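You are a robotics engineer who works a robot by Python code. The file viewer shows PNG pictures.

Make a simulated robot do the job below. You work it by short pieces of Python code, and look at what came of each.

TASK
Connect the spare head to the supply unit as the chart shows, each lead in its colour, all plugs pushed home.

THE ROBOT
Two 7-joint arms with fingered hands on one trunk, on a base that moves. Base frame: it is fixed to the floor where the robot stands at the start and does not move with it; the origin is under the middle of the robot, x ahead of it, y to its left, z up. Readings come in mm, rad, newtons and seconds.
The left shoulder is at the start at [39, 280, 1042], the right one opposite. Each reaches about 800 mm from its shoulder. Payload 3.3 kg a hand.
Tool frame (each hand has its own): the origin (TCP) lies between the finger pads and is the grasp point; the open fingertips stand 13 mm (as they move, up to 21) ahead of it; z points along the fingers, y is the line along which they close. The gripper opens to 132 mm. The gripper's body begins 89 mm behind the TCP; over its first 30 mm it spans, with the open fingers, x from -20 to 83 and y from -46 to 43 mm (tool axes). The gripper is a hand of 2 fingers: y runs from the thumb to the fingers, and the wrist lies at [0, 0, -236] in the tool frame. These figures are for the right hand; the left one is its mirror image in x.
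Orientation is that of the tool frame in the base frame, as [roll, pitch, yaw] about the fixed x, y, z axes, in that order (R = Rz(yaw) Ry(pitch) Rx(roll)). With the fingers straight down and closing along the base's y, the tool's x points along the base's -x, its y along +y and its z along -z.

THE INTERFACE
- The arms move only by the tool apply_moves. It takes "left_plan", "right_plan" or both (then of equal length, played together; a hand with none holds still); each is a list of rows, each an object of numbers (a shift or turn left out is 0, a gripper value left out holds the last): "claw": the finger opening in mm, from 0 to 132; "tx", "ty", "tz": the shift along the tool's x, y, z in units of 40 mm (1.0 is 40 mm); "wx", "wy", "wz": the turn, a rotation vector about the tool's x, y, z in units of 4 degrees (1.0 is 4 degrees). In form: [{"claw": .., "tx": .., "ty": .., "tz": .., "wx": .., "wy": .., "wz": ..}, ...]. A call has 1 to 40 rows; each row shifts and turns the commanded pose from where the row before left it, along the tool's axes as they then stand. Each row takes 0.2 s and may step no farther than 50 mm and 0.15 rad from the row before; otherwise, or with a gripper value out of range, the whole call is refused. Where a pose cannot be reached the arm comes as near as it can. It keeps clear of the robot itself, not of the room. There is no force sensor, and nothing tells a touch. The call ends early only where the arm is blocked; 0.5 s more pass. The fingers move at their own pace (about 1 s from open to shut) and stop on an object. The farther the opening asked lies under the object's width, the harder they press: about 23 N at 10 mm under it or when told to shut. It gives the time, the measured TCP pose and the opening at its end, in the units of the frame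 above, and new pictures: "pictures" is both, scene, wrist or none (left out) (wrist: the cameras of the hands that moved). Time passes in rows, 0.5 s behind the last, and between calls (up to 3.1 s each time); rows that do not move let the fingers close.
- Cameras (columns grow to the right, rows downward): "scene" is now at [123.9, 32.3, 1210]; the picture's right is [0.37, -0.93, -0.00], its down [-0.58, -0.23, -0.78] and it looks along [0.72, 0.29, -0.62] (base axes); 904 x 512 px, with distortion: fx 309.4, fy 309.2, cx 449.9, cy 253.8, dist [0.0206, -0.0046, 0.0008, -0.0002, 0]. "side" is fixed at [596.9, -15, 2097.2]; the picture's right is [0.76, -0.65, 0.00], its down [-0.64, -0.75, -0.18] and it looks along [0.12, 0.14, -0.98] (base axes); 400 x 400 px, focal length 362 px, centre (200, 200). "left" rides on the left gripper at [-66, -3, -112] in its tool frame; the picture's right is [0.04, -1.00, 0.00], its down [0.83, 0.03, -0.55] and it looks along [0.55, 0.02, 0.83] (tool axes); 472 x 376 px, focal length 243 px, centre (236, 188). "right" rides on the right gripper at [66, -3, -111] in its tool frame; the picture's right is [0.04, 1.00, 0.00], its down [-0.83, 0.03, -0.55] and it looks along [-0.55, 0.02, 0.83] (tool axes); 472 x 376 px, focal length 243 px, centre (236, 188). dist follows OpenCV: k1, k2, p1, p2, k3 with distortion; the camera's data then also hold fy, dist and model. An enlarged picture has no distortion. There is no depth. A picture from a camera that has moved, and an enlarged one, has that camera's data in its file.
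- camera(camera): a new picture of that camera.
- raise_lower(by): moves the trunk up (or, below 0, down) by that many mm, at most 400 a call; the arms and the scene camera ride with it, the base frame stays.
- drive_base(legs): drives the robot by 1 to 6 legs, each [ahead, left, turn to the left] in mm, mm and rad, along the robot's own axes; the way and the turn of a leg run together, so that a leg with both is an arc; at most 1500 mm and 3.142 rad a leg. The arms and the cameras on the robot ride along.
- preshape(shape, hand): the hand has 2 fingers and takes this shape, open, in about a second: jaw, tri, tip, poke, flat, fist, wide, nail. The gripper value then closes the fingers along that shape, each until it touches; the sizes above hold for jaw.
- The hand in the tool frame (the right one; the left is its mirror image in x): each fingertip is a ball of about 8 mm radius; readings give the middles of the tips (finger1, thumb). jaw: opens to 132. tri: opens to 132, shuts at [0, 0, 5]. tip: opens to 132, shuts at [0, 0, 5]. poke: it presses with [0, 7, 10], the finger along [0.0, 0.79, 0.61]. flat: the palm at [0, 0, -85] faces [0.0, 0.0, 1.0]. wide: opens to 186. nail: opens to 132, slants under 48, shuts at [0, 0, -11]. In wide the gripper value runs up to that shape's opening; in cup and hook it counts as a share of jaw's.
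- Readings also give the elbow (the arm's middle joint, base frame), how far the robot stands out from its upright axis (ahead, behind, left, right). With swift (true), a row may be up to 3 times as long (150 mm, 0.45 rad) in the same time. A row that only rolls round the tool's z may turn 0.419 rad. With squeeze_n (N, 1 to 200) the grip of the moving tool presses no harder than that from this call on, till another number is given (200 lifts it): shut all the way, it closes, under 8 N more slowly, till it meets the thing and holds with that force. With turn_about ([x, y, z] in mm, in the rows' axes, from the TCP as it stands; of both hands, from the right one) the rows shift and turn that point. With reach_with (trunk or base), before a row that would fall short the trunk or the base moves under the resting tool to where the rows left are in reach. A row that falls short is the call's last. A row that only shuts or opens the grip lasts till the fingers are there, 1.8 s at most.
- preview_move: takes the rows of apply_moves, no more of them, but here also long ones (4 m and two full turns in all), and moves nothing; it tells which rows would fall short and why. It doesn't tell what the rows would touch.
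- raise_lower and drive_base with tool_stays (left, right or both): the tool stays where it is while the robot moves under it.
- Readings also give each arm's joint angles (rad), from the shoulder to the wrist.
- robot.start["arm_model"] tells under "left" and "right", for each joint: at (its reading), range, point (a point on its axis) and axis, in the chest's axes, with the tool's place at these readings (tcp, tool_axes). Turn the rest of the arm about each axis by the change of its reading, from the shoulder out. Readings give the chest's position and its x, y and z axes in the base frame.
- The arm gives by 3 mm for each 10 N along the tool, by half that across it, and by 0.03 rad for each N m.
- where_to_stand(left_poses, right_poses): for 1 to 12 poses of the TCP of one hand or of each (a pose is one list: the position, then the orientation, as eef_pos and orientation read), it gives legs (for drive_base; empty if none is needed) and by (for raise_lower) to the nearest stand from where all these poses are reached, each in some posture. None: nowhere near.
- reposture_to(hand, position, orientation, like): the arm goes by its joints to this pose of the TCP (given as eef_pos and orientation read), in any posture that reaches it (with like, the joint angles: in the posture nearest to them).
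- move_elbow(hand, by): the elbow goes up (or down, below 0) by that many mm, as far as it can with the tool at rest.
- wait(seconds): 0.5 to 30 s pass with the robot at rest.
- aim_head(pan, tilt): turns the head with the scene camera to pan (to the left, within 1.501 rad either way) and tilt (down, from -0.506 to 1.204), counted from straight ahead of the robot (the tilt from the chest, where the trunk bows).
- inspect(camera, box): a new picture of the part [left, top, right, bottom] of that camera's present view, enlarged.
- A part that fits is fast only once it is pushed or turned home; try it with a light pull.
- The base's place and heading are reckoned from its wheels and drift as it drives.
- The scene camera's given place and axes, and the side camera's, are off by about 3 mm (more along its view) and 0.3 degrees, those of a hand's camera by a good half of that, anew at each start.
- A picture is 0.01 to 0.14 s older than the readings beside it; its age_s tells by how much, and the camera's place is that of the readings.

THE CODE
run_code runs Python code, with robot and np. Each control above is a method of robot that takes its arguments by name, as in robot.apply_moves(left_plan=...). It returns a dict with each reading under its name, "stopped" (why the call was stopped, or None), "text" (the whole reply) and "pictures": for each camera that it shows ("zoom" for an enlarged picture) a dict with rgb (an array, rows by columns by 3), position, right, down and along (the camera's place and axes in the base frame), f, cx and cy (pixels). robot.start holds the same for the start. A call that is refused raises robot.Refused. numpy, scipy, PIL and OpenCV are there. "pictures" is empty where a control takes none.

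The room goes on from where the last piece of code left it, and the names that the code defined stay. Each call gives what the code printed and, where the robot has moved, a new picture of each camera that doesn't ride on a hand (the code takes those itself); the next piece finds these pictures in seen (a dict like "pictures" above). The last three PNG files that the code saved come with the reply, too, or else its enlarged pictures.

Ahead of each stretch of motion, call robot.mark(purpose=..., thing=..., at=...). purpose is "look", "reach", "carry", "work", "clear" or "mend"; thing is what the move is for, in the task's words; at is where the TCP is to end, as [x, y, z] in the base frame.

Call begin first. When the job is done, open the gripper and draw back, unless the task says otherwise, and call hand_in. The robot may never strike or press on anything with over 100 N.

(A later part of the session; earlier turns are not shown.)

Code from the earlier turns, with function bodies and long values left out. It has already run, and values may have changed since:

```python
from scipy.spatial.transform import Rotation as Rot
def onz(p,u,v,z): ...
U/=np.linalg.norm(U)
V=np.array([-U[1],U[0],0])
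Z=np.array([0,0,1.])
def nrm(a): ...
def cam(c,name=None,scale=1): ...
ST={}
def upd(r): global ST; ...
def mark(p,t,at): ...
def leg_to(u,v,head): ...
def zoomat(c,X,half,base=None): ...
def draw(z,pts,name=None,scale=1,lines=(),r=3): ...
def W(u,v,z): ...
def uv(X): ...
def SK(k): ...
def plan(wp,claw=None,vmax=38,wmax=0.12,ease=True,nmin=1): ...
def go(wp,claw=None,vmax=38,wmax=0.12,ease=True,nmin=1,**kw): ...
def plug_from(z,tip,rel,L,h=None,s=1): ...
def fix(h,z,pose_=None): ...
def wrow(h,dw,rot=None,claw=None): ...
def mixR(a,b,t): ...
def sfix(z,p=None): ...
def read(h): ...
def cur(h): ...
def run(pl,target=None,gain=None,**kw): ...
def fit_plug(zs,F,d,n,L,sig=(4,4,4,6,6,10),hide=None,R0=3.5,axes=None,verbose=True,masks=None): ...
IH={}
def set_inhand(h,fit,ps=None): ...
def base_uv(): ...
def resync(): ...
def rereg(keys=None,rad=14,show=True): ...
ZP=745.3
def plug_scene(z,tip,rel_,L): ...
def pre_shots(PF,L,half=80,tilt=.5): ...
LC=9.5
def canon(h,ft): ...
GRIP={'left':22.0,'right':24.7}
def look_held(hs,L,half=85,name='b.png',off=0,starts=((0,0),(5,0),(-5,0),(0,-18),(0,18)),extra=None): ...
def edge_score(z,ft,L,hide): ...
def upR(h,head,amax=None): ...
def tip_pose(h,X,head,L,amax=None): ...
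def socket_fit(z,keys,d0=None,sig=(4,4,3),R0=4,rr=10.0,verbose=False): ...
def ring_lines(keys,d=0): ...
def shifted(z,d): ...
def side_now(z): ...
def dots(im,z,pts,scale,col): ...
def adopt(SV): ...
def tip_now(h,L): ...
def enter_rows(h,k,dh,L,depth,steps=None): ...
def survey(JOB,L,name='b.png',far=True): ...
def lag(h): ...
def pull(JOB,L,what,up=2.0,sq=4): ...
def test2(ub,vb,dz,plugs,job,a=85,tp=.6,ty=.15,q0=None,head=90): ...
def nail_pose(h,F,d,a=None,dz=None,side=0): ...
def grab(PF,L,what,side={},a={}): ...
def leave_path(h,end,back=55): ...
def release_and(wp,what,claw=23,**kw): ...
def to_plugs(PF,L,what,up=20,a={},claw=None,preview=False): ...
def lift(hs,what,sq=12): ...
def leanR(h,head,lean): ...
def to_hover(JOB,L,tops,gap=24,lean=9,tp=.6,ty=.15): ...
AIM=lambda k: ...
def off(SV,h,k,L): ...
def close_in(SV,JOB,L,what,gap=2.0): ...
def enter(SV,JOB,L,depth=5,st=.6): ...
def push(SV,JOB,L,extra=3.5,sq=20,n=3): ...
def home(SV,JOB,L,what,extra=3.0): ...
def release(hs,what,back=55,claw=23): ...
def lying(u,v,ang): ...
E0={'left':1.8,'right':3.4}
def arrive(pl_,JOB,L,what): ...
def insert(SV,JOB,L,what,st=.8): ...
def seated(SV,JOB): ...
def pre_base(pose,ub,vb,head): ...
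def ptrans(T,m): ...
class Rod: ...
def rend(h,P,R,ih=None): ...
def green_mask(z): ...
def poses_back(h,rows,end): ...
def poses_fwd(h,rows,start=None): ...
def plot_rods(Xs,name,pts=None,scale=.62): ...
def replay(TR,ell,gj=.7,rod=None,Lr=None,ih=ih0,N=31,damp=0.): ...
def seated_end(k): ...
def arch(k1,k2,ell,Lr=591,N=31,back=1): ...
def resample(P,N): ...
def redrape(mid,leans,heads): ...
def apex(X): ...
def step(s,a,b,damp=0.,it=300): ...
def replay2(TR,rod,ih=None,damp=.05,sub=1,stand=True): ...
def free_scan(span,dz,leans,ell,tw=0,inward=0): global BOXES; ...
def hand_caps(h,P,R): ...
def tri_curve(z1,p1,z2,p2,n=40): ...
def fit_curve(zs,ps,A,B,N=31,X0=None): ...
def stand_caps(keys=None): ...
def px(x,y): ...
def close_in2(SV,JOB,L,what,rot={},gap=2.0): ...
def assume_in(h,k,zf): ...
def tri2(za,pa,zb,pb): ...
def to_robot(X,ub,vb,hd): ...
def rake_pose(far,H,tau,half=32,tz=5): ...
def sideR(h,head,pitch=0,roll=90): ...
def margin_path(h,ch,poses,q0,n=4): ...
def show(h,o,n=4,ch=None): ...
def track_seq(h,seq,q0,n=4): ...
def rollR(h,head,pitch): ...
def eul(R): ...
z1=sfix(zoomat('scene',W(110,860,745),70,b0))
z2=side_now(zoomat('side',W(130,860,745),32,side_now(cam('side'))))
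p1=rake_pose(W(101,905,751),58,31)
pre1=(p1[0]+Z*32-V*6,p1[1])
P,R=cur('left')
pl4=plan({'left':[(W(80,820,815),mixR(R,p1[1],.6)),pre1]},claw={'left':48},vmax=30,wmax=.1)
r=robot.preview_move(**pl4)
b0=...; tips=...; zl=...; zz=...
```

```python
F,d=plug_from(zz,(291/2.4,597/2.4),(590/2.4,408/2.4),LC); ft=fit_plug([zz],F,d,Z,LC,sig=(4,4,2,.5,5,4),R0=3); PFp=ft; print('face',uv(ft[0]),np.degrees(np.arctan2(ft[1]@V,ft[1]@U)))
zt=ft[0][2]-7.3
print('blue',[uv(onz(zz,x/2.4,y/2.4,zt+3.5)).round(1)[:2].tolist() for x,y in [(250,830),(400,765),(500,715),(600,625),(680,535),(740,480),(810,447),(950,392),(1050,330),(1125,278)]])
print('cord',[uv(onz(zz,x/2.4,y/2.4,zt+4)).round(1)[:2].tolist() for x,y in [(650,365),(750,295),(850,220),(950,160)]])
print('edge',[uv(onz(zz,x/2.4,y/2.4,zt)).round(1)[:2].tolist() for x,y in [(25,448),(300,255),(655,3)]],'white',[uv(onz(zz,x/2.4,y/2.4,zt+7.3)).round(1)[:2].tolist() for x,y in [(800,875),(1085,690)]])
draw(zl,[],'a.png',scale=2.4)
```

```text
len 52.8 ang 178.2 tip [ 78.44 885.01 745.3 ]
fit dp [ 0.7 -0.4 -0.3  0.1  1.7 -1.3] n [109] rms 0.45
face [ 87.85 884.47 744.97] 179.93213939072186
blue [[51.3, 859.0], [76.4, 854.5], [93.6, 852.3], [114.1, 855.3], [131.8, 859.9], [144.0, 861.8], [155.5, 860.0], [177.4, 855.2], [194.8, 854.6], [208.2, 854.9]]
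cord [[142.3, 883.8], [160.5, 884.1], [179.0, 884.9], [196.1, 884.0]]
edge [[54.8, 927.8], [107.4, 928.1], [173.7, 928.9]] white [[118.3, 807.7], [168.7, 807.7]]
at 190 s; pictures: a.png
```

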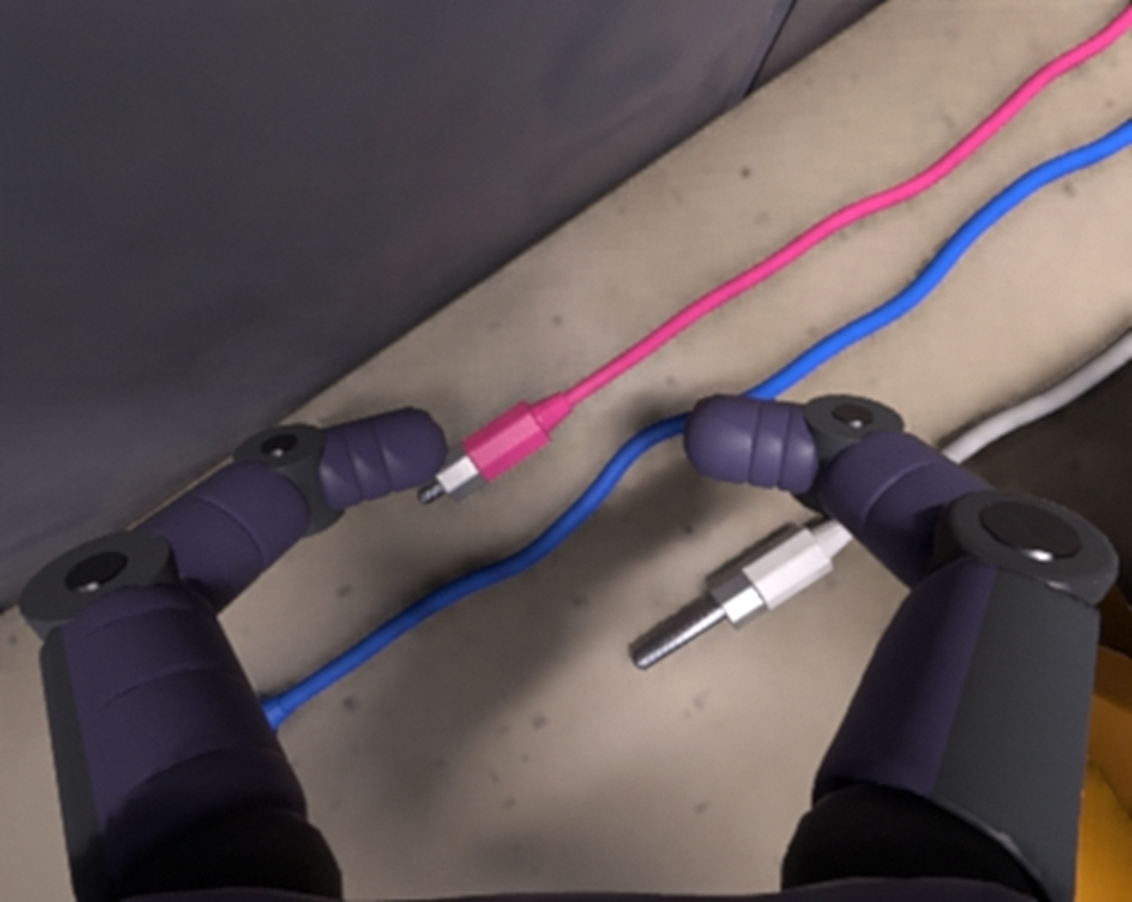

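```python
P,R=cur('left')
def tool_pt(z,x,y,xt,ps):
    o=z['position']; d=nrm(z['right']*(x-z['cx'])/z['f']+z['down']*(y-z['cy'])/z['f']+z['along']); ot=ps[1].T@(o-ps[0]); dt=ps[1].T@d; return ot+dt*(xt-ot[0])/dt[0]
for nm,p,xt in (('DIP far',(279,446),-9.5),('DIP near',(850,416),-9.5),('PIP far',(95,572),-11.5),('PIP near',(1030,530),-11.5)): print(nm,tool_pt(zl,p[0]/2.4,p[1]/2.4,xt,(P,R)).round(1))
```

```text
DIP far [ -9.5  50.1 -23.1]
DIP near [ -9.5 -51.7 -20.1]
PIP far [-11.5  60.3 -55.5]
PIP near [-11.5 -60.7 -53.3]
at 190 s; pictures: none, as the robot has not moved
```

```python
p1=rake_pose(W(103,905.6,749),58,31,half=31.8,tz=-10.2)
go({'left':[(p1[0]+Z*14,p1[1]),p1]},vmax=14,gain=0.3)
print([uv(t).round(1) for t in tips('left')],[uv(t).round(1) for t in tips('left',read('left'))])
zl=fix('left',cam('left')); zz=fix('left',zoomat('left',W(130,880,745),150,zl)); draw(zz,[],'a.png',scale=2.2)
b0=sfix(cam('scene')); draw(sfix(zoomat('scene',W(110,880,750),45,b0)),[],'b.png',scale=1.2)
```

```text
left read [133.6 893.1 740.5] lag [ 0.8 -0.2  0.2] rot [ 0.1 -0.1  0.2] grip 48.0 q [ 0.61  0.22  1.14  1.25  0.12 -1.32  0.59]
[array([103.5, 905.5, 748.9]), array([157.9, 871.6, 749.6])] [array([104. , 905.3, 749. ]), array([158.5, 871.5, 749.8])]
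at 192 s; pictures: scene, side, a.png, b.png
```

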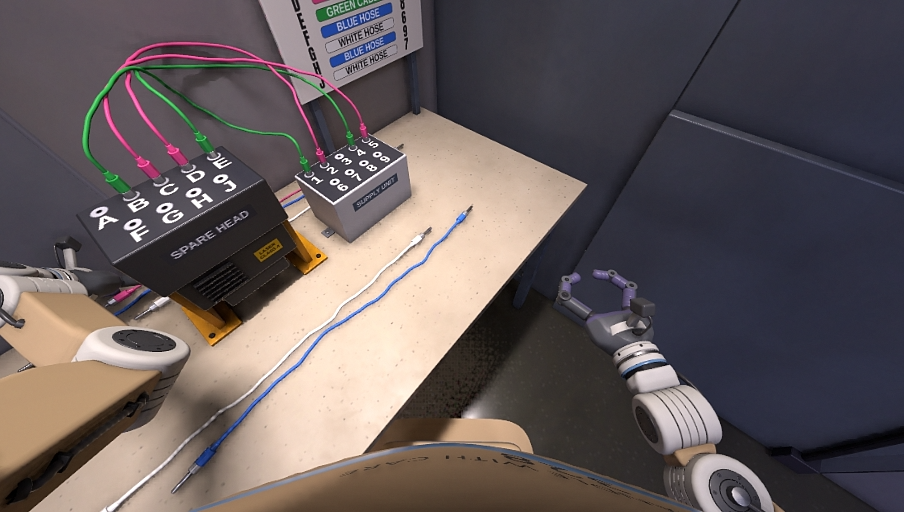

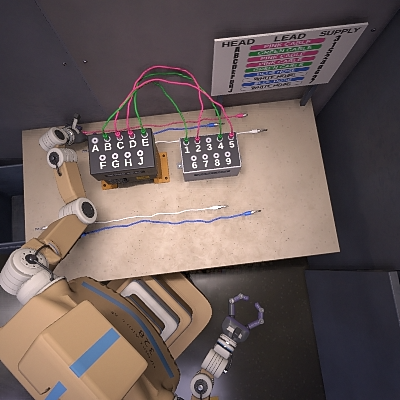

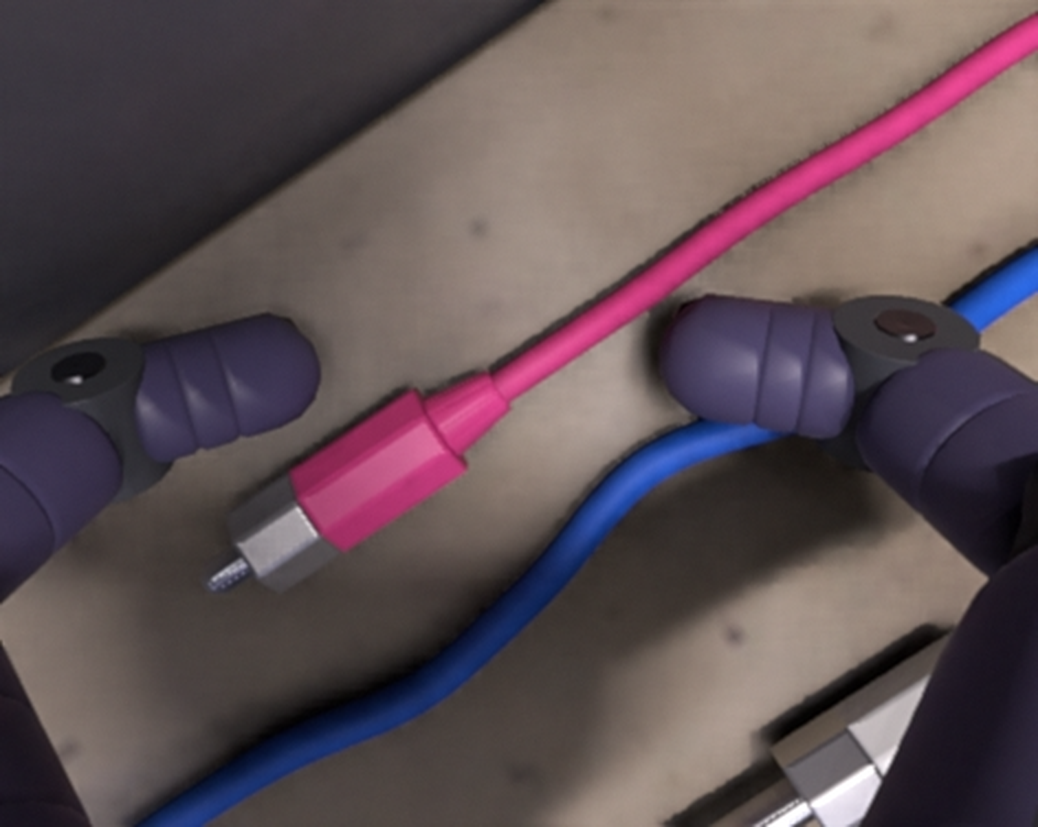

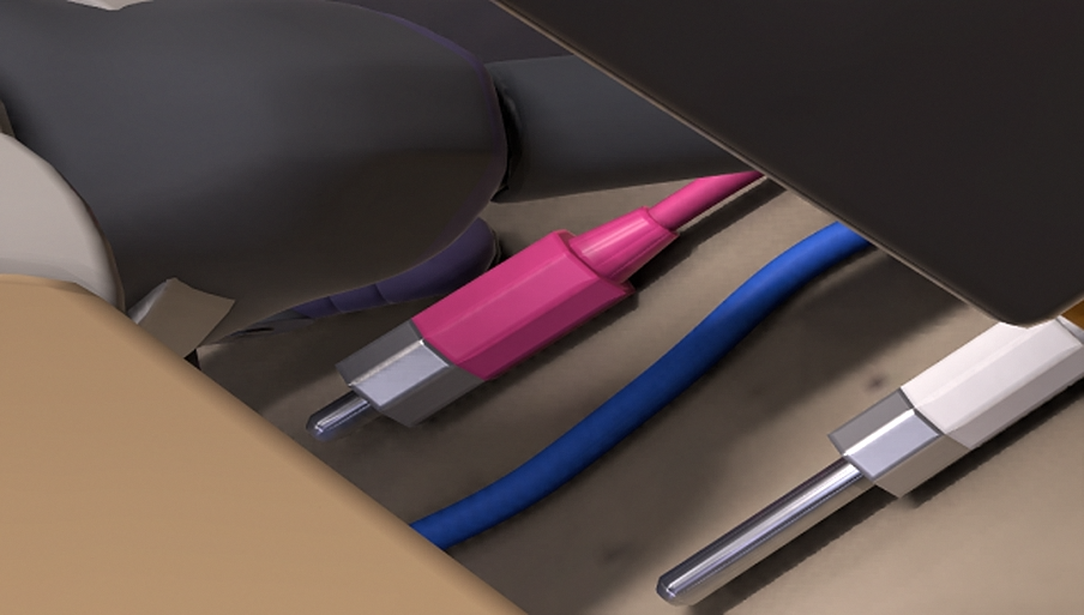

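```python
p2=rake_pose(W(103,871,747.5),50,29,half=31.8,tz=-10.2); pa=(p1[0]-Z*1.5-V*3,p1[1])
mark('work','pink cable',p2[0]); go({'left':[pa,p2]},vmax=9,gain=0.3)
print([uv(t).round(1) for t in tips('left')])
zl=fix('left',cam('left')); zz=fix('left',zoomat('left',W(130,850,745),170,zl)); draw(zz,[],'a.png',scale=2.2)
b0=sfix(cam('scene')); draw(sfix(zoomat('scene',W(110,850,750),55,b0)),[],'b.png',scale=1.2)
```

```text
left read [129.5 854.4 740.4] lag [-1.1  0.1  1.8] rot [0.5 0.1 0.2] grip 48.7 q [ 0.56  0.15  1.2   1.4   0.04 -1.46  0.49]
[array([101.3, 870.4, 749.2]), array([151.5, 828.3, 748.1])]
at 194 s; pictures: scene, side, a.png, b.png
```

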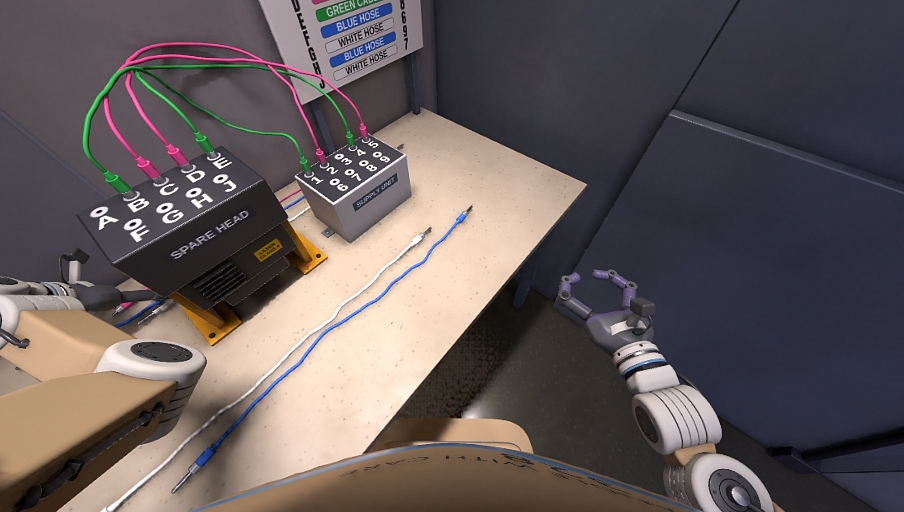

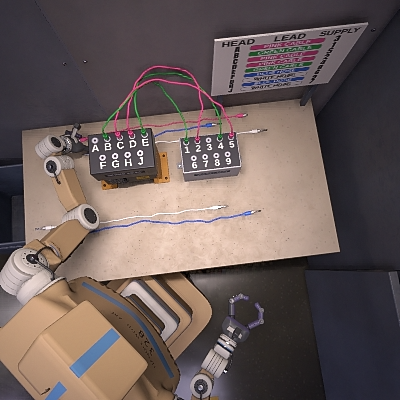

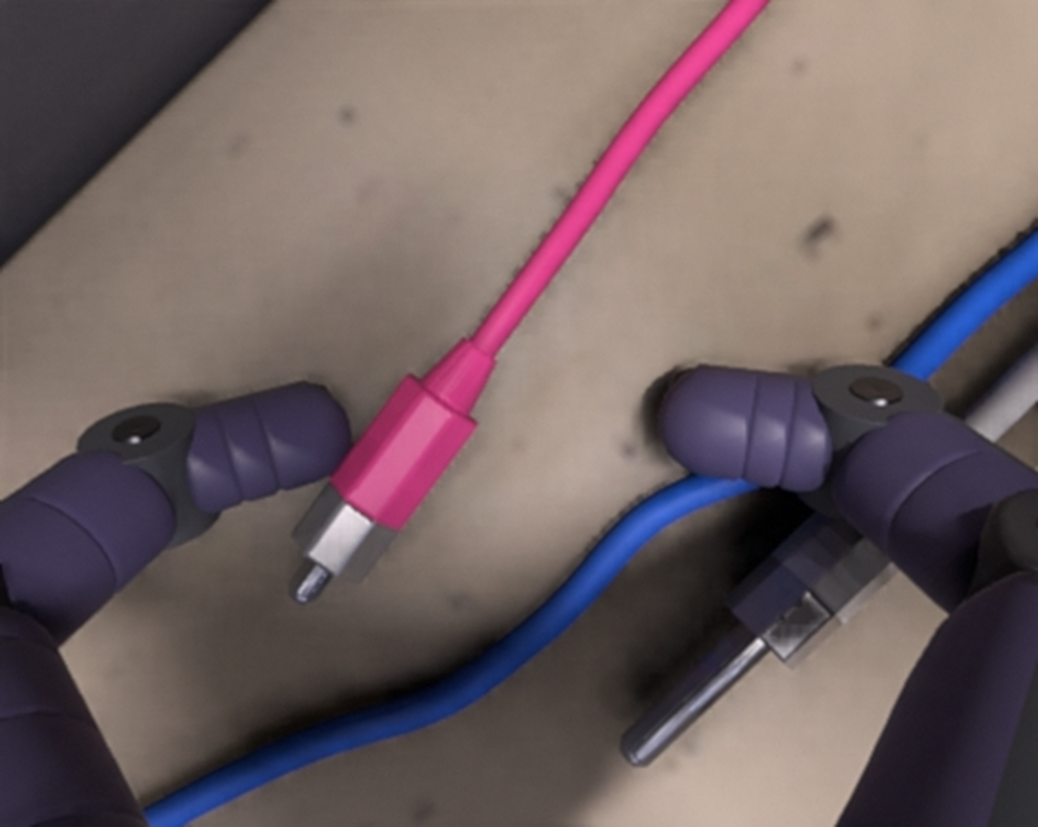

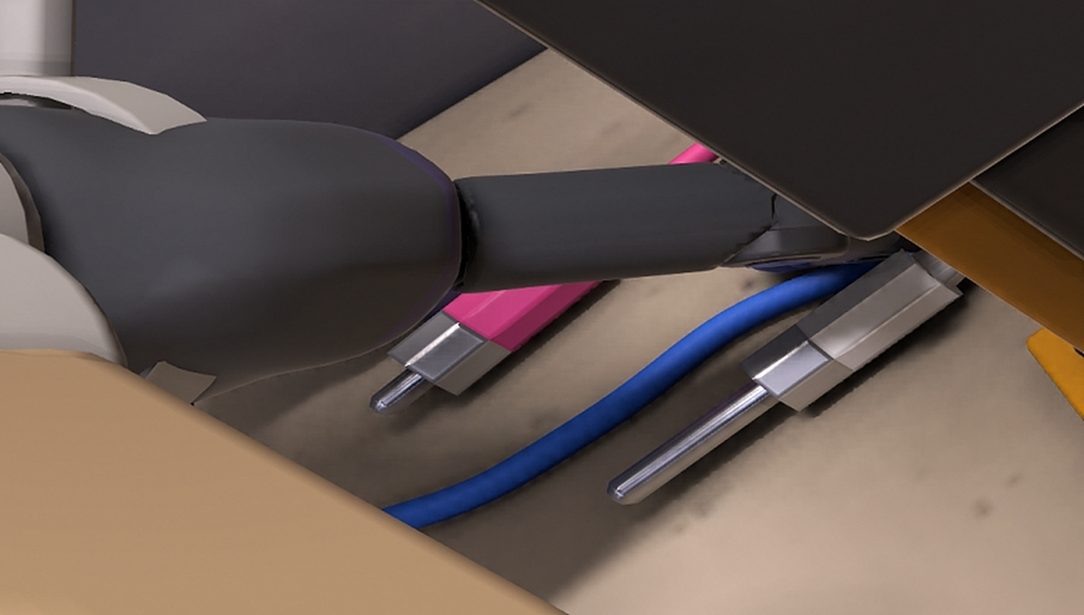

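```python
F,d=plug_from(zz,(298/2.2,600/2.2),(483/2.2,349/2.2),LC); PF={'left':fit_plug([zz],F,d,Z,LC,sig=(4,4,2,.5,5,4),R0=3)}; ft=PF['left']; print('face',uv(ft[0]),np.degrees(np.arctan2(ft[1]@V,ft[1]@U)))
print('blue',[uv(onz(zz,x/2.2,y/2.2,741.3)).round(1)[:2].tolist() for x,y in [(300,750),(430,705),(530,635),(610,555),(680,495)]])
gp=nail_pose('left',*ft[:2]); P,R=cur('left'); print(uv(gp[0]))
print('far PIP v',uv(gp[0]+gp[1]@np.array([0,57,-47]))[1]+11,uv(gp[0]+gp[1]@np.array([0,-57,-47]))[1]+11)
pl4=plan({'left':[(P+Z*20+(gp[0]-P)*.15,mixR(R,gp[1],.15)),(gp[0]+Z*20,gp[1])]},claw={'left':(23,.9)},vmax=16,wmax=.11)
r=robot.preview_move(**pl4); print(r['text'][:300])
TRl=poses_fwd('left',pl4['left_plan'])
for P_,R_ in TRl: print(max(uv(P_+R_@np.array(p))[1]+rr for p,rr in (([0,51,-22],9),([0,60,-54],11),([-83,0,-89],12),([-83,0,-119],12),([0,0,-236],48))).round(0),end=' ')
```

```text
len 52.1 ang -168.8 tip [ 81.5  851.59 745.3 ]
fit dp [ 0.4 -0.6 -1.1  0.2  0.  -2.2] n [112] rms 0.42
face [ 90.67 853.97 744.09] -168.75060434374782
blue [[61.5, 831.7], [84.2, 822.5], [105.6, 820.2], [125.2, 821.5], [140.8, 821.3]]
[112.31 858.79 733.  ]
far PIP v 926.3296369655039 814.5198804198159
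every row is in reach
left fingertips at the last pose, as now bent (base frame): [[570.0, 689.0, 763.0], [546.0, 629.0, 763.0]]
889.0 889.0 892.0 896.0 902.0 908.0 913.0 918.0 922.0 926.0 928.0 929.0
at 194 s; pictures: scene, side
```

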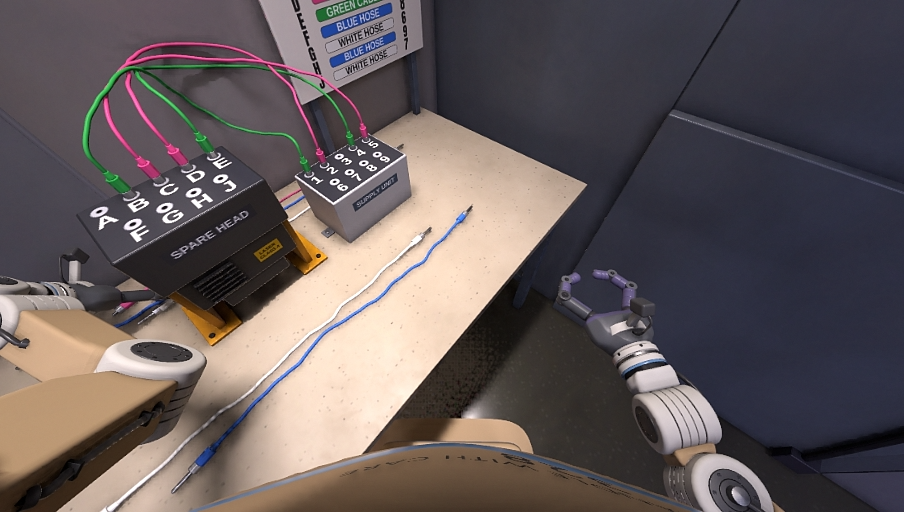

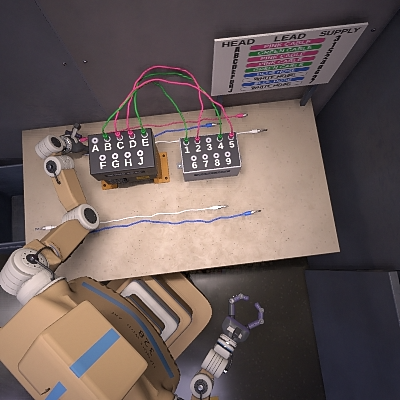

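```python
def rear_pose(ft,extra=8,side=2.5,a=88,h='left'):
    F,d=ft[:2]; c=F-d*23; d2=Rot.from_rotvec(Z*np.radians(extra)).apply(d); P,R=nail_pose(h,c+d2*23,d2,a=a)
    y=R[:,1]*np.sign(R[:,1]@V); return P-y*side,R
gp=rear_pose((ft[0]+Z*1.0,ft[1])); P,R=cur('left'); print('far PIP v',uv(gp[0]+gp[1]@np.array([0,57,-47]))[1]+11)
pl4=plan({'left':[(P+Z*20+(gp[0]-P)*.15,mixR(R,gp[1],.15)),(gp[0]+Z*20,gp[1])]},claw={'left':(23,.7)},vmax=16,wmax=.1)
mark('reach','pink cable',gp[0]); run(pl4,gain=.5); print(ST['left_fingertips'],uv(np.array(ST['left_elbow'])))
zs3=pre_shots(PF,LC,half=110); zl=fix('left',cam('left')); draw(zl,[],'a.png',scale=2.2)
z2=side_now(zoomat('side',W(110,880,850),40,side_now(cam('side')))); draw(z2,[],'c.png',scale=2)
```

```text
far PIP v 921.7858683621433
left read [112.8 856.9 751.1] lag [-0.7  0.5 -2.9] rot [-0.3  0.   0. ] grip 21.4 q [ 0.69  0.56  0.57  0.83 -0.06 -1.68  0.5 ]
[[-0.1, 19.1, -11.4], [-0.2, -20.2, -11.1]] [ 86.74 588.49 994.6 ]
fit dp [ 0.1  0.3  1.7 -0.3  0.2  1. ] n [122] rms 0.41
fit dp [-0.  -0.   0.  -0.2  0.   0.1] n [122] rms 0.39
left face [ 90.67 853.52 745.95] ang -168.6 n [ 0.01 -0.02  1.  ]
at 197 s; pictures: scene, side, b.png, a.png, c.png
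```

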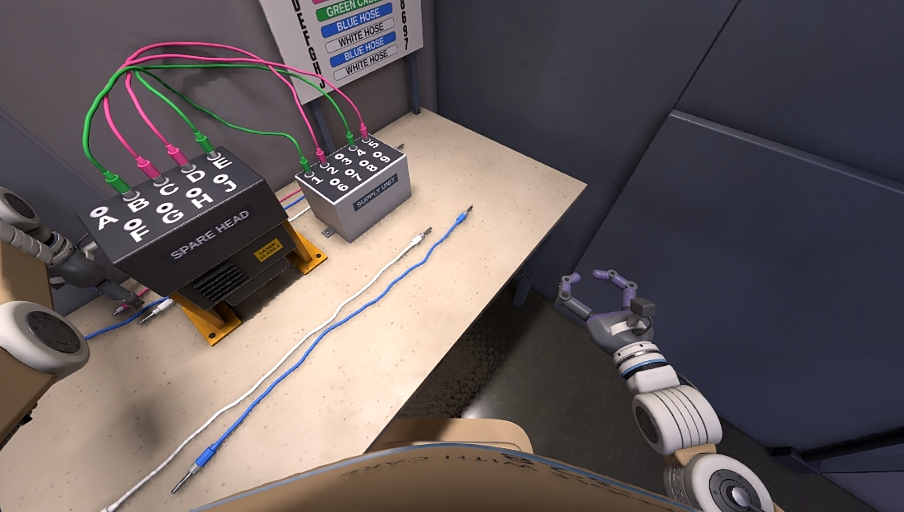

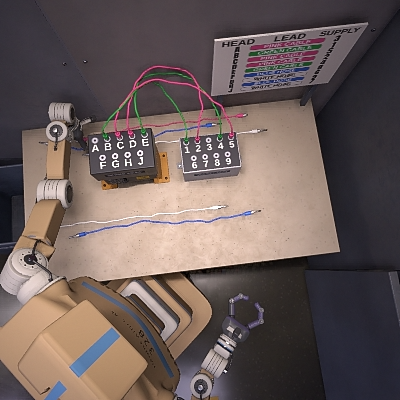

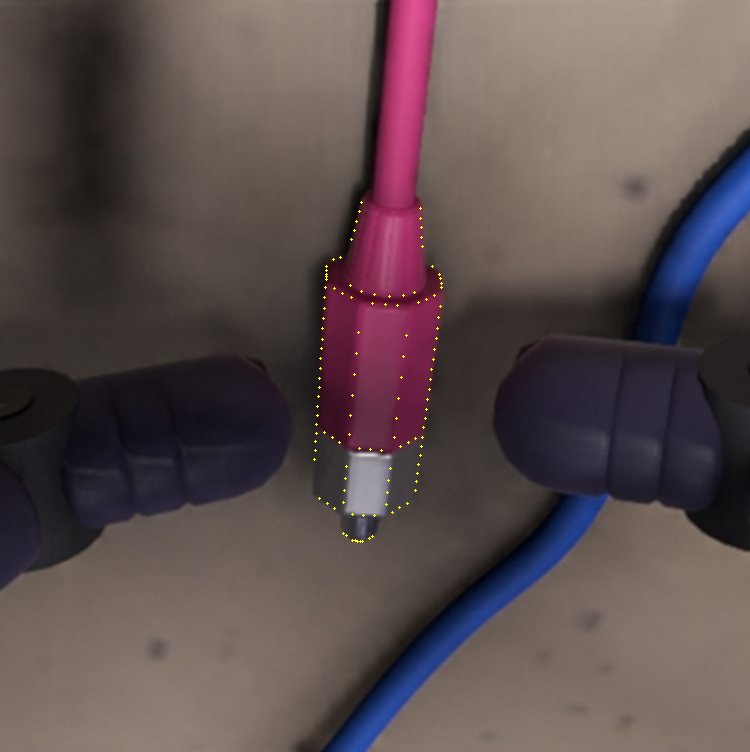

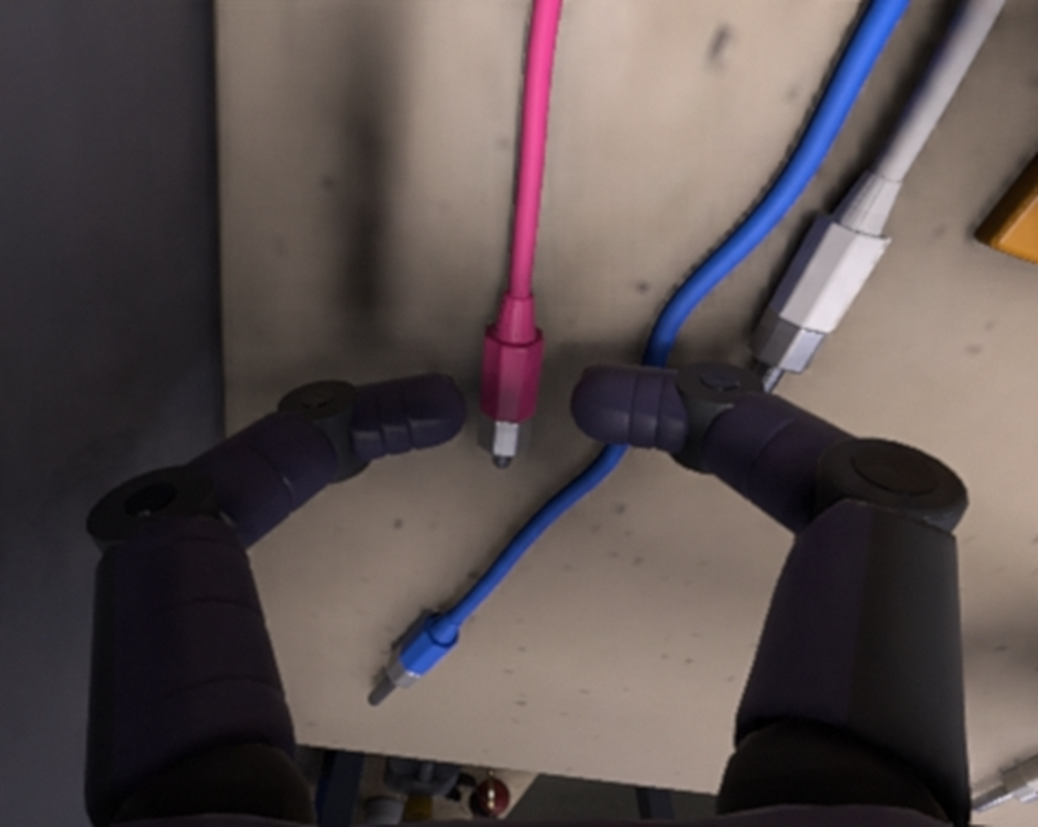

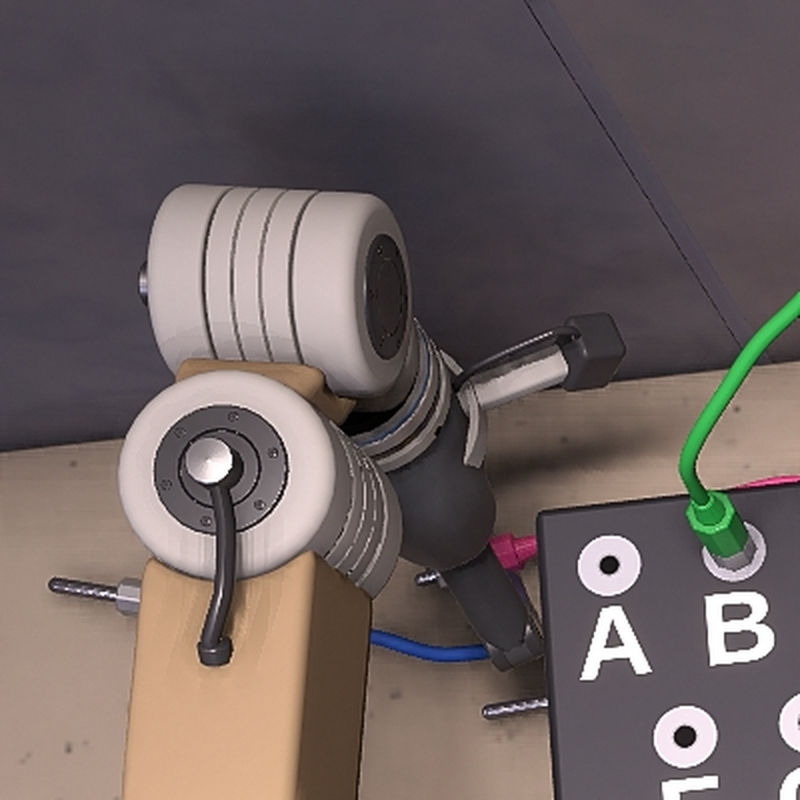

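```python
gp=rear_pose(PF['left'],extra=7,side=1.5); mark('reach','pink cable',gp[0])
go({'left':[(gp[0]+Z*8,gp[1]),gp]},vmax=10)
set_inhand('left',PF['left'],read('left')); GRIP['left']=(IH['left'][0]-np.array([0,0,-12.]))@IH['left'][1]
zl=fix('left',cam('left'),read('left')); draw(fix('left',zoomat('left',PF['left'][0],110,zl)),[],'a.png',scale=2)
```

```text
left read [113.9 857.7 736.8] lag [0.8 0.7 2.2] rot [ 0.1 -0.1 -0.2] grip 21.8 q [ 0.69  0.56  0.57  0.75 -0.06 -1.61  0.49]
left in hand: face [23.6  3.4 -8.4] a 88.4 yaw 6.8 | grip 24.0 behind face, e 3.0
at 198 s; pictures: scene, side, a.png
```

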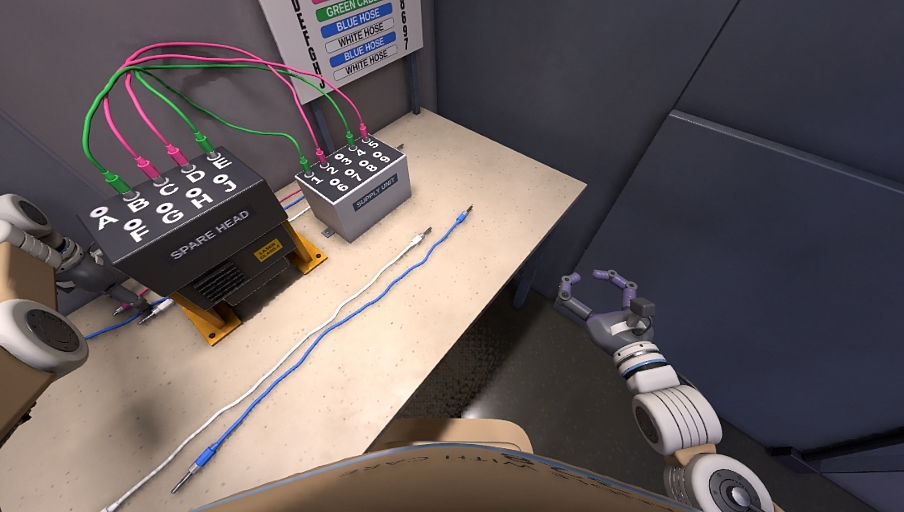

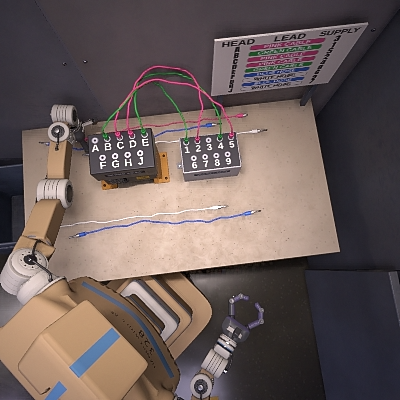

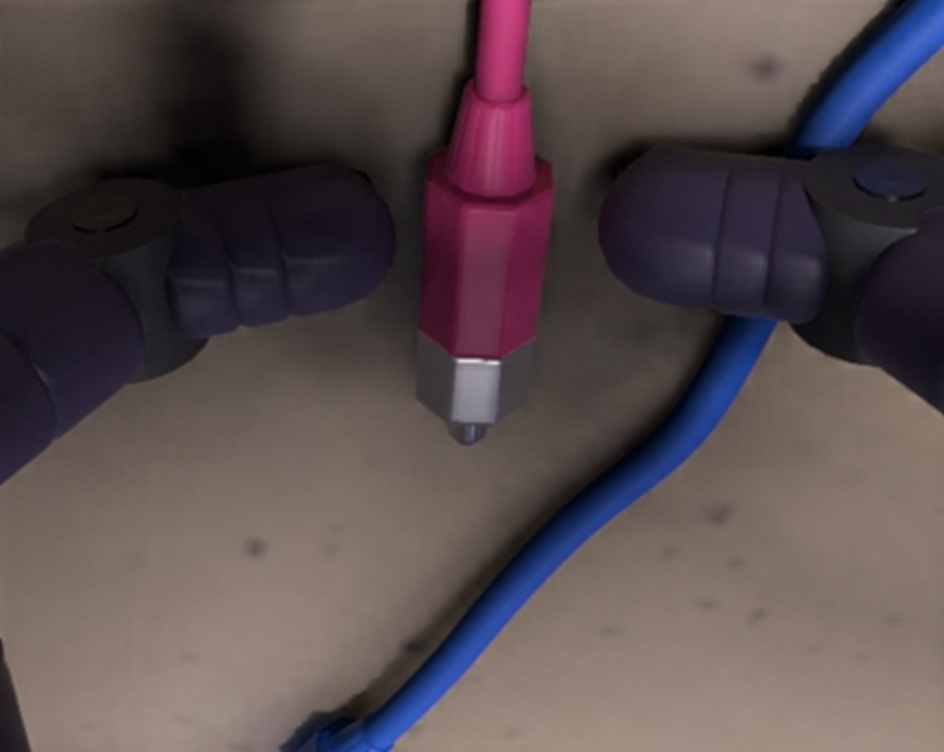

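```python
run({'left_plan':[{'claw':0}]},squeeze_n=5)
mark('carry','pink cable',cur('left')[0]+Z*22)
run({'left_plan':[wrow('left',Z*6),wrow('left',Z*8),wrow('left',Z*8-V*2)]},gain=.3)
if ST['left_grip_width']>8: run({'left_plan':[{'claw':0}]},squeeze_n=15)
IH['left']=(np.array([23.5,0,-8.5]),nrm([1,0.02,.03]),np.array([0,0,-1.])); E0['left']=2.7; _=look_held(['left'],LC)
```

```text
left read [113.6 857.2 737.1] lag [0.5 0.2 2.5] rot [ 0.  -0.1 -0.2] grip 11.0 q [ 0.69  0.56  0.57  0.75 -0.06 -1.61  0.49]
left read [113.  854.9 757.5] lag [-0.1 -0.1  0.9] rot [ 0.1 -0.  -0.1] grip 10.6 q [ 0.67  0.55  0.58  0.88 -0.06 -1.7   0.49]
left read [112.9 854.9 757.4] lag [-0.2 -0.   0.5] rot [ 0.1 -0.  -0.1] grip 9.0 q [ 0.67  0.55  0.58  0.88 -0.06 -1.7   0.49]
left in hand: face [24.7  0.8 -9.7] a 89.8 yaw 4.5 | grip 24.7 behind face, e 2.2
   scores [0.69, 0.7, 0.69, 0.7, 0.69] roll 1  world tilt (u,v) [-55.6 -13.7]
at 200 s; pictures: scene, side, b.png
```

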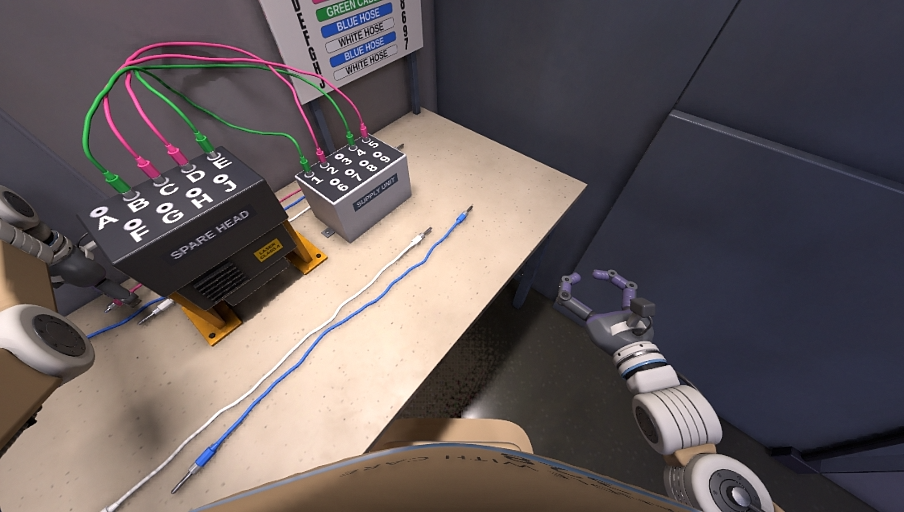

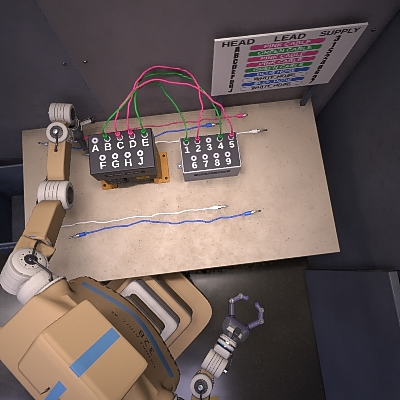

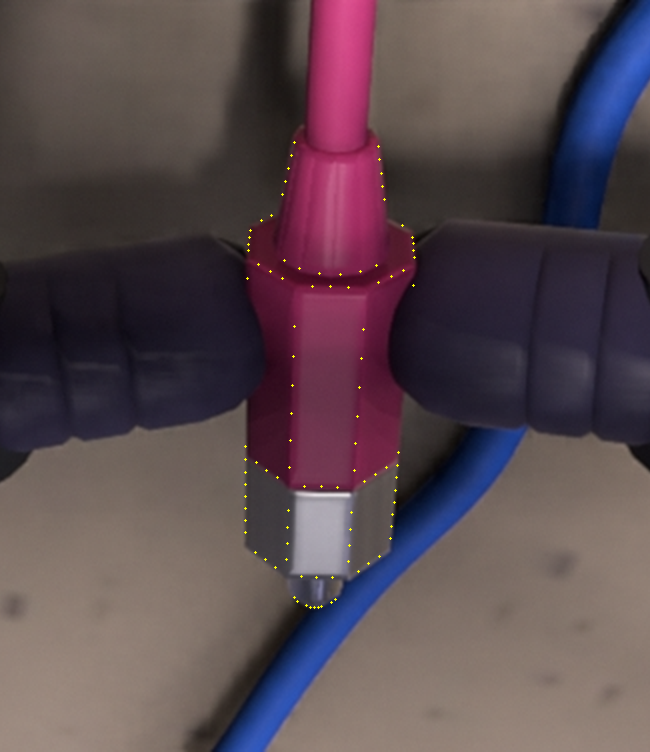

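```python
wp=[(W(55,858,830),rollR('left',100,58)),(W(-20,835,940),rollR('left',95,24))]
pl4=plan({'left':wp},vmax=30,wmax=.11); r=robot.preview_move(**pl4); print(r['text'][:200])
if 'every row' in r['text']:
    mark('carry','pink cable',SK('A')+Z*23); run(pl4,gain=.7); print(uv(np.array(ST['left_elbow'])))
    _=look_held(['left'],LC)
```

```text
every row is in reach
left fingertips at the last pose, as now bent (base frame): [[431.0, 705.0, 955.0], [426.0, 696.0, 933.0]]
left read [-19.1 836.2 940.6] lag [0.9 1.2 0.6] rot [-0.1 -0.1  0.2] grip 8.7 q [ 0.42  0.03  1.57  2.19 -0.89 -1.15  0.22]
[131.6  452.92 901.6 ]
left in hand: face [ 24.7   0.6 -10. ] a 90.4 yaw 3.7 | grip 24.6 behind face, e 2.1
   scores [0.61, 0.65, 0.65, 0.67, 0.67] roll -5  world tilt (u,v) [-57.  -4.]
at 204 s; pictures: scene, side, b.png
```

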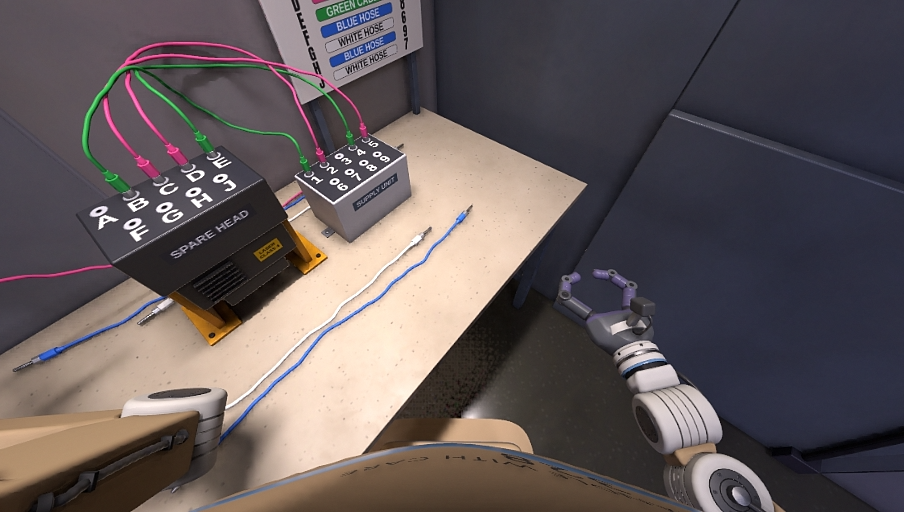

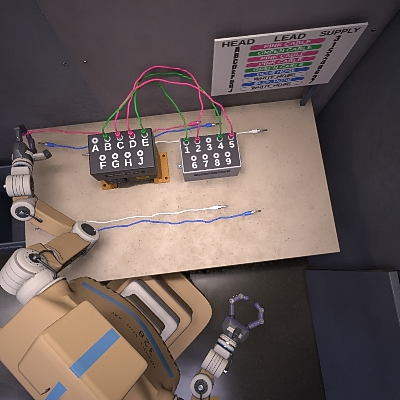

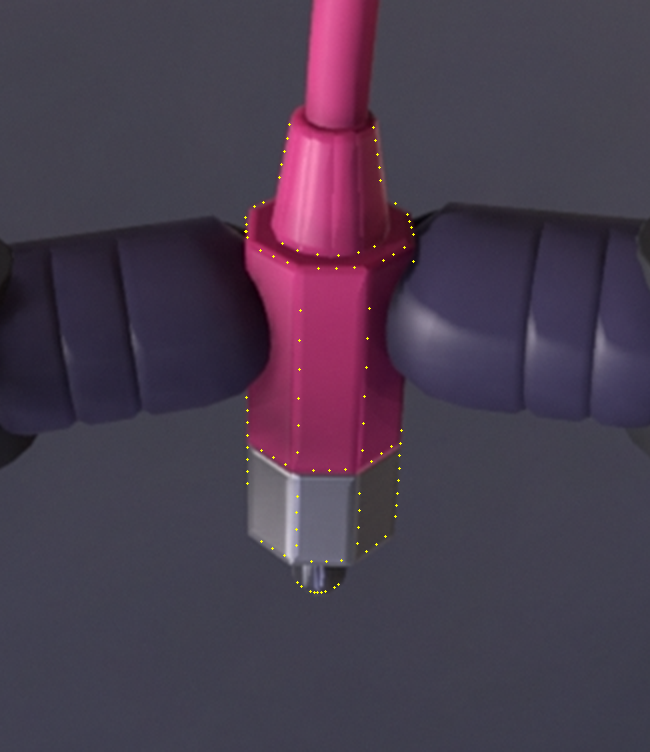

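```python
for ub in (300,340,380):
    print(ub,'A3',test2(ub,128,218,[(-40,532,180),(587,532,0)],{'left':('A',66),'right':('3',90)},a=86))
    print(ub,'J7',test2(ub,128,218,[(-40,532,180),(587,532,0)],{'left':('J',70),'right':('7',105)},a=86))
    print(ub,'H9',test2(ub,128,218,[(86,492,180),(707,492,0)],{'left':('H',66),'right':('9',105)},a=86))
```

```text
300 A3  A 0.22@11/j7 e0 q4 1.30 elb -51; 3 0.35@0/j5 e0 q4 0.80 elb 825;
300 J7  J 0.17@12/j7 e1 q4 1.14 elb 59; 7 0.35@0/j5 e0 q4 1.16 elb 838;
300 H9  H 0.20@10/j7 e1 q4 1.32 elb 5; 9 0.29@11/j7 e1 q4 1.05 elb 857;
340 A3  A 0.20@11/j7 e0 q4 1.36 elb -37; 3 0.33@0/j5 e0 q4 0.78 elb 853;
340 J7  J 0.15@12/j7 e1 q4 1.28 elb 62; 7 0.33@0/j5 e0 q4 1.18 elb 866;
340 H9  H 0.20@10/j7 e1 q4 1.44 elb 6; 9 0.35@11/j7 e0 q4 1.12 elb 890;
380 A3  A 0.18@11/j7 e1 q4 1.38 elb -23; 3 0.31@0/j5 e0 q4 0.70 elb 877;
380 J7  J 0.16@12/j7 e2 q4 1.39 elb 66; 7 0.31@0/j5 e0 q4 1.17 elb 892;
380 H9  H 0.20@11/j7 e1 q4 1.54 elb 13; 9 0.37@0/j5 e0 q4 1.16 elb 922;
at 204 s; pictures: none, as the robot has not moved
```

```python
upd(robot.raise_lower(by=88)); resync(); print(uv(read('left')[0]),ST['left_joint angles'])
r=upd(robot.drive_base(legs=[leg_to(320,126,90)],tool_stays='left')); resync()
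print(base_uv(),uv(read('left')[0]),ST['left_joint angles'],uv(np.array(ST['left_elbow'])),ST['left_grip_width'])
rereg(keys=['A','F','G','H','J','3','6','7','8','9'],rad=22); print(uv(read('left')[0]),uv(read('right')[0]))
```

```text
[ -19.9   834.81 1028.  ] [0.089, 0.105, 1.318, 2.192, -0.698, -1.098, 0.449]
(array([320.1 , 135.86]), np.float64(93.60356353507677)) [ -58.34  815.14 1027.1 ] [0.709, 0.028, 0.091, 1.253, 0.016, -0.796, -0.045] [  17.17  342.48 1053.8 ] 8.6
frame [ 11.18 -27.48   0.  ] -30.055489596113787 res {'A': [-7.9, 0.9], 'F': [32.0, 0.7], 'G': [32.0, 0.5], 'H': [-8.0, 0.5], 'J': [-7.9, 0.4], '3': [-7.9, -0.6], '6': [-8.2, -0.4], '7': [-8.1, -0.5], '8': [-8.1, -0.6], '9': [-7.9, -0.8]}
base (array([307.26, 137.1 ]), np.float64(91.24738211608572))
[ -42.93  831.36 1027.1 ] [529.07 528.29 941.2 ]
at 214 s; pictures: scene, side, a.png
```

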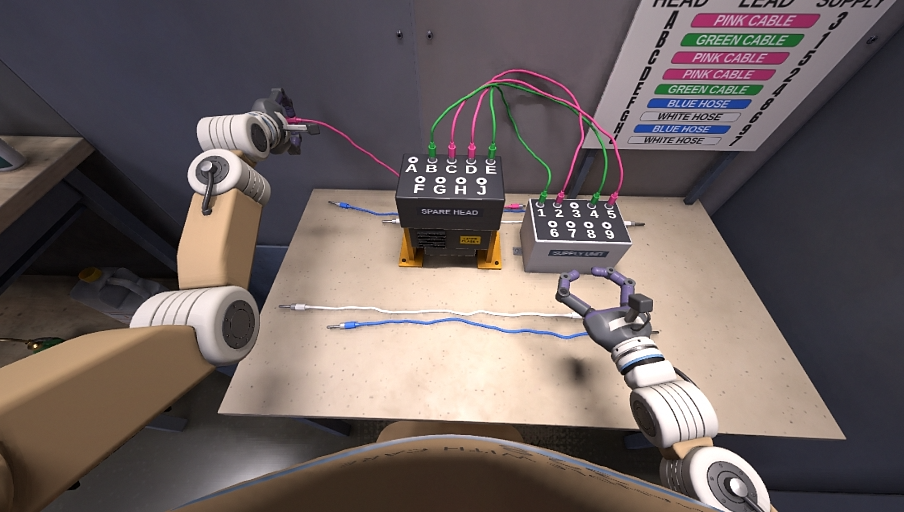

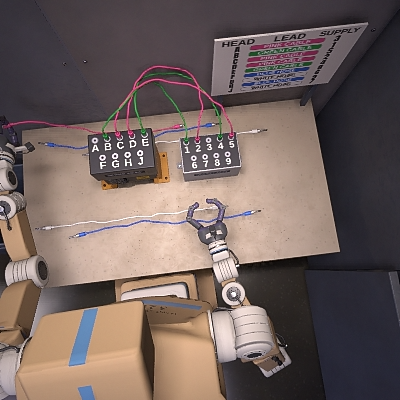

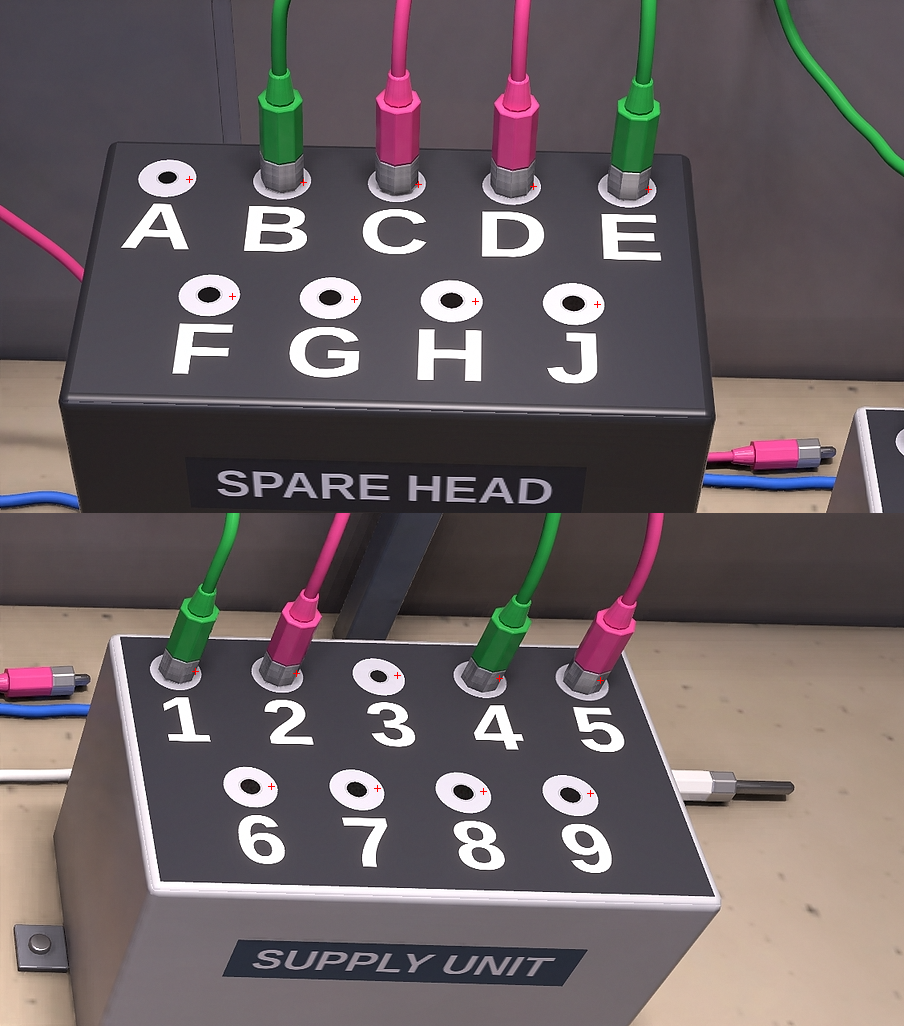

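```python
rereg(keys=['A','F','G','H','J','3','6','7','8','9'],rad=13,show=False); print(uv(read('left')[0]),uv(read('right')[0]))
wp=[(W(-60,845,1200),rollR('left',95,10)),(W(-50,850,1330),rollR('left',92,-8)),(W(-45,845,1400),rollR('left',90,-15))]
pl4=plan({'left':wp},vmax=28,wmax=.1); r=robot.preview_move(**pl4); print(r['text'][:200])
if 'every row' in r['text']:
    mark('carry','pink cable',SK('A')+Z*23); run(pl4,gain=.7); _=look_held(['left'],LC)
```

```text
frame [  2.66 -20.42   0.  ] -30.288290771927585 res {'A': [-0.2, -0.1], 'F': [-0.1, 0.0], 'G': [0.0, 0.0], 'H': [0.1, 0.0], 'J': [0.1, 0.1], '3': [-0.0, 0.0], '6': [-0.1, -0.1], '7': [0.0, -0.1], '8': [0.0, -0.0], '9': [0.2, 0.0]}
base (array([317.62, 136.55]), np.float64(91.48018329189951))
[ -35.39  829.38 1027.1 ] [537.83 528.64 941.2 ]
every row is in reach
left fingertips at the last pose, as now bent (base frame): [[382.0, 721.0, 1409.0], [385.0, 725.0, 1386.0]]
left read [ -45.9  846.  1401.2] lag [-0.9  1.   1.2] rot [-0.2  0.1 -0.2] grip 8.5 q [ 1.15  0.07  0.22  1.28 -0.27 -0.59  0.04]
left in hand: face [ 24.1   0.5 -11.1] a 90.7 yaw 3.4 | grip 24.1 behind face, e 1.1
   scores [0.71, 0.71, 0.71, 0.71, 0.72] roll -3  world tilt (u,v) [-57.2  -1.4]
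at 219 s; pictures: scene, side, b.png
```

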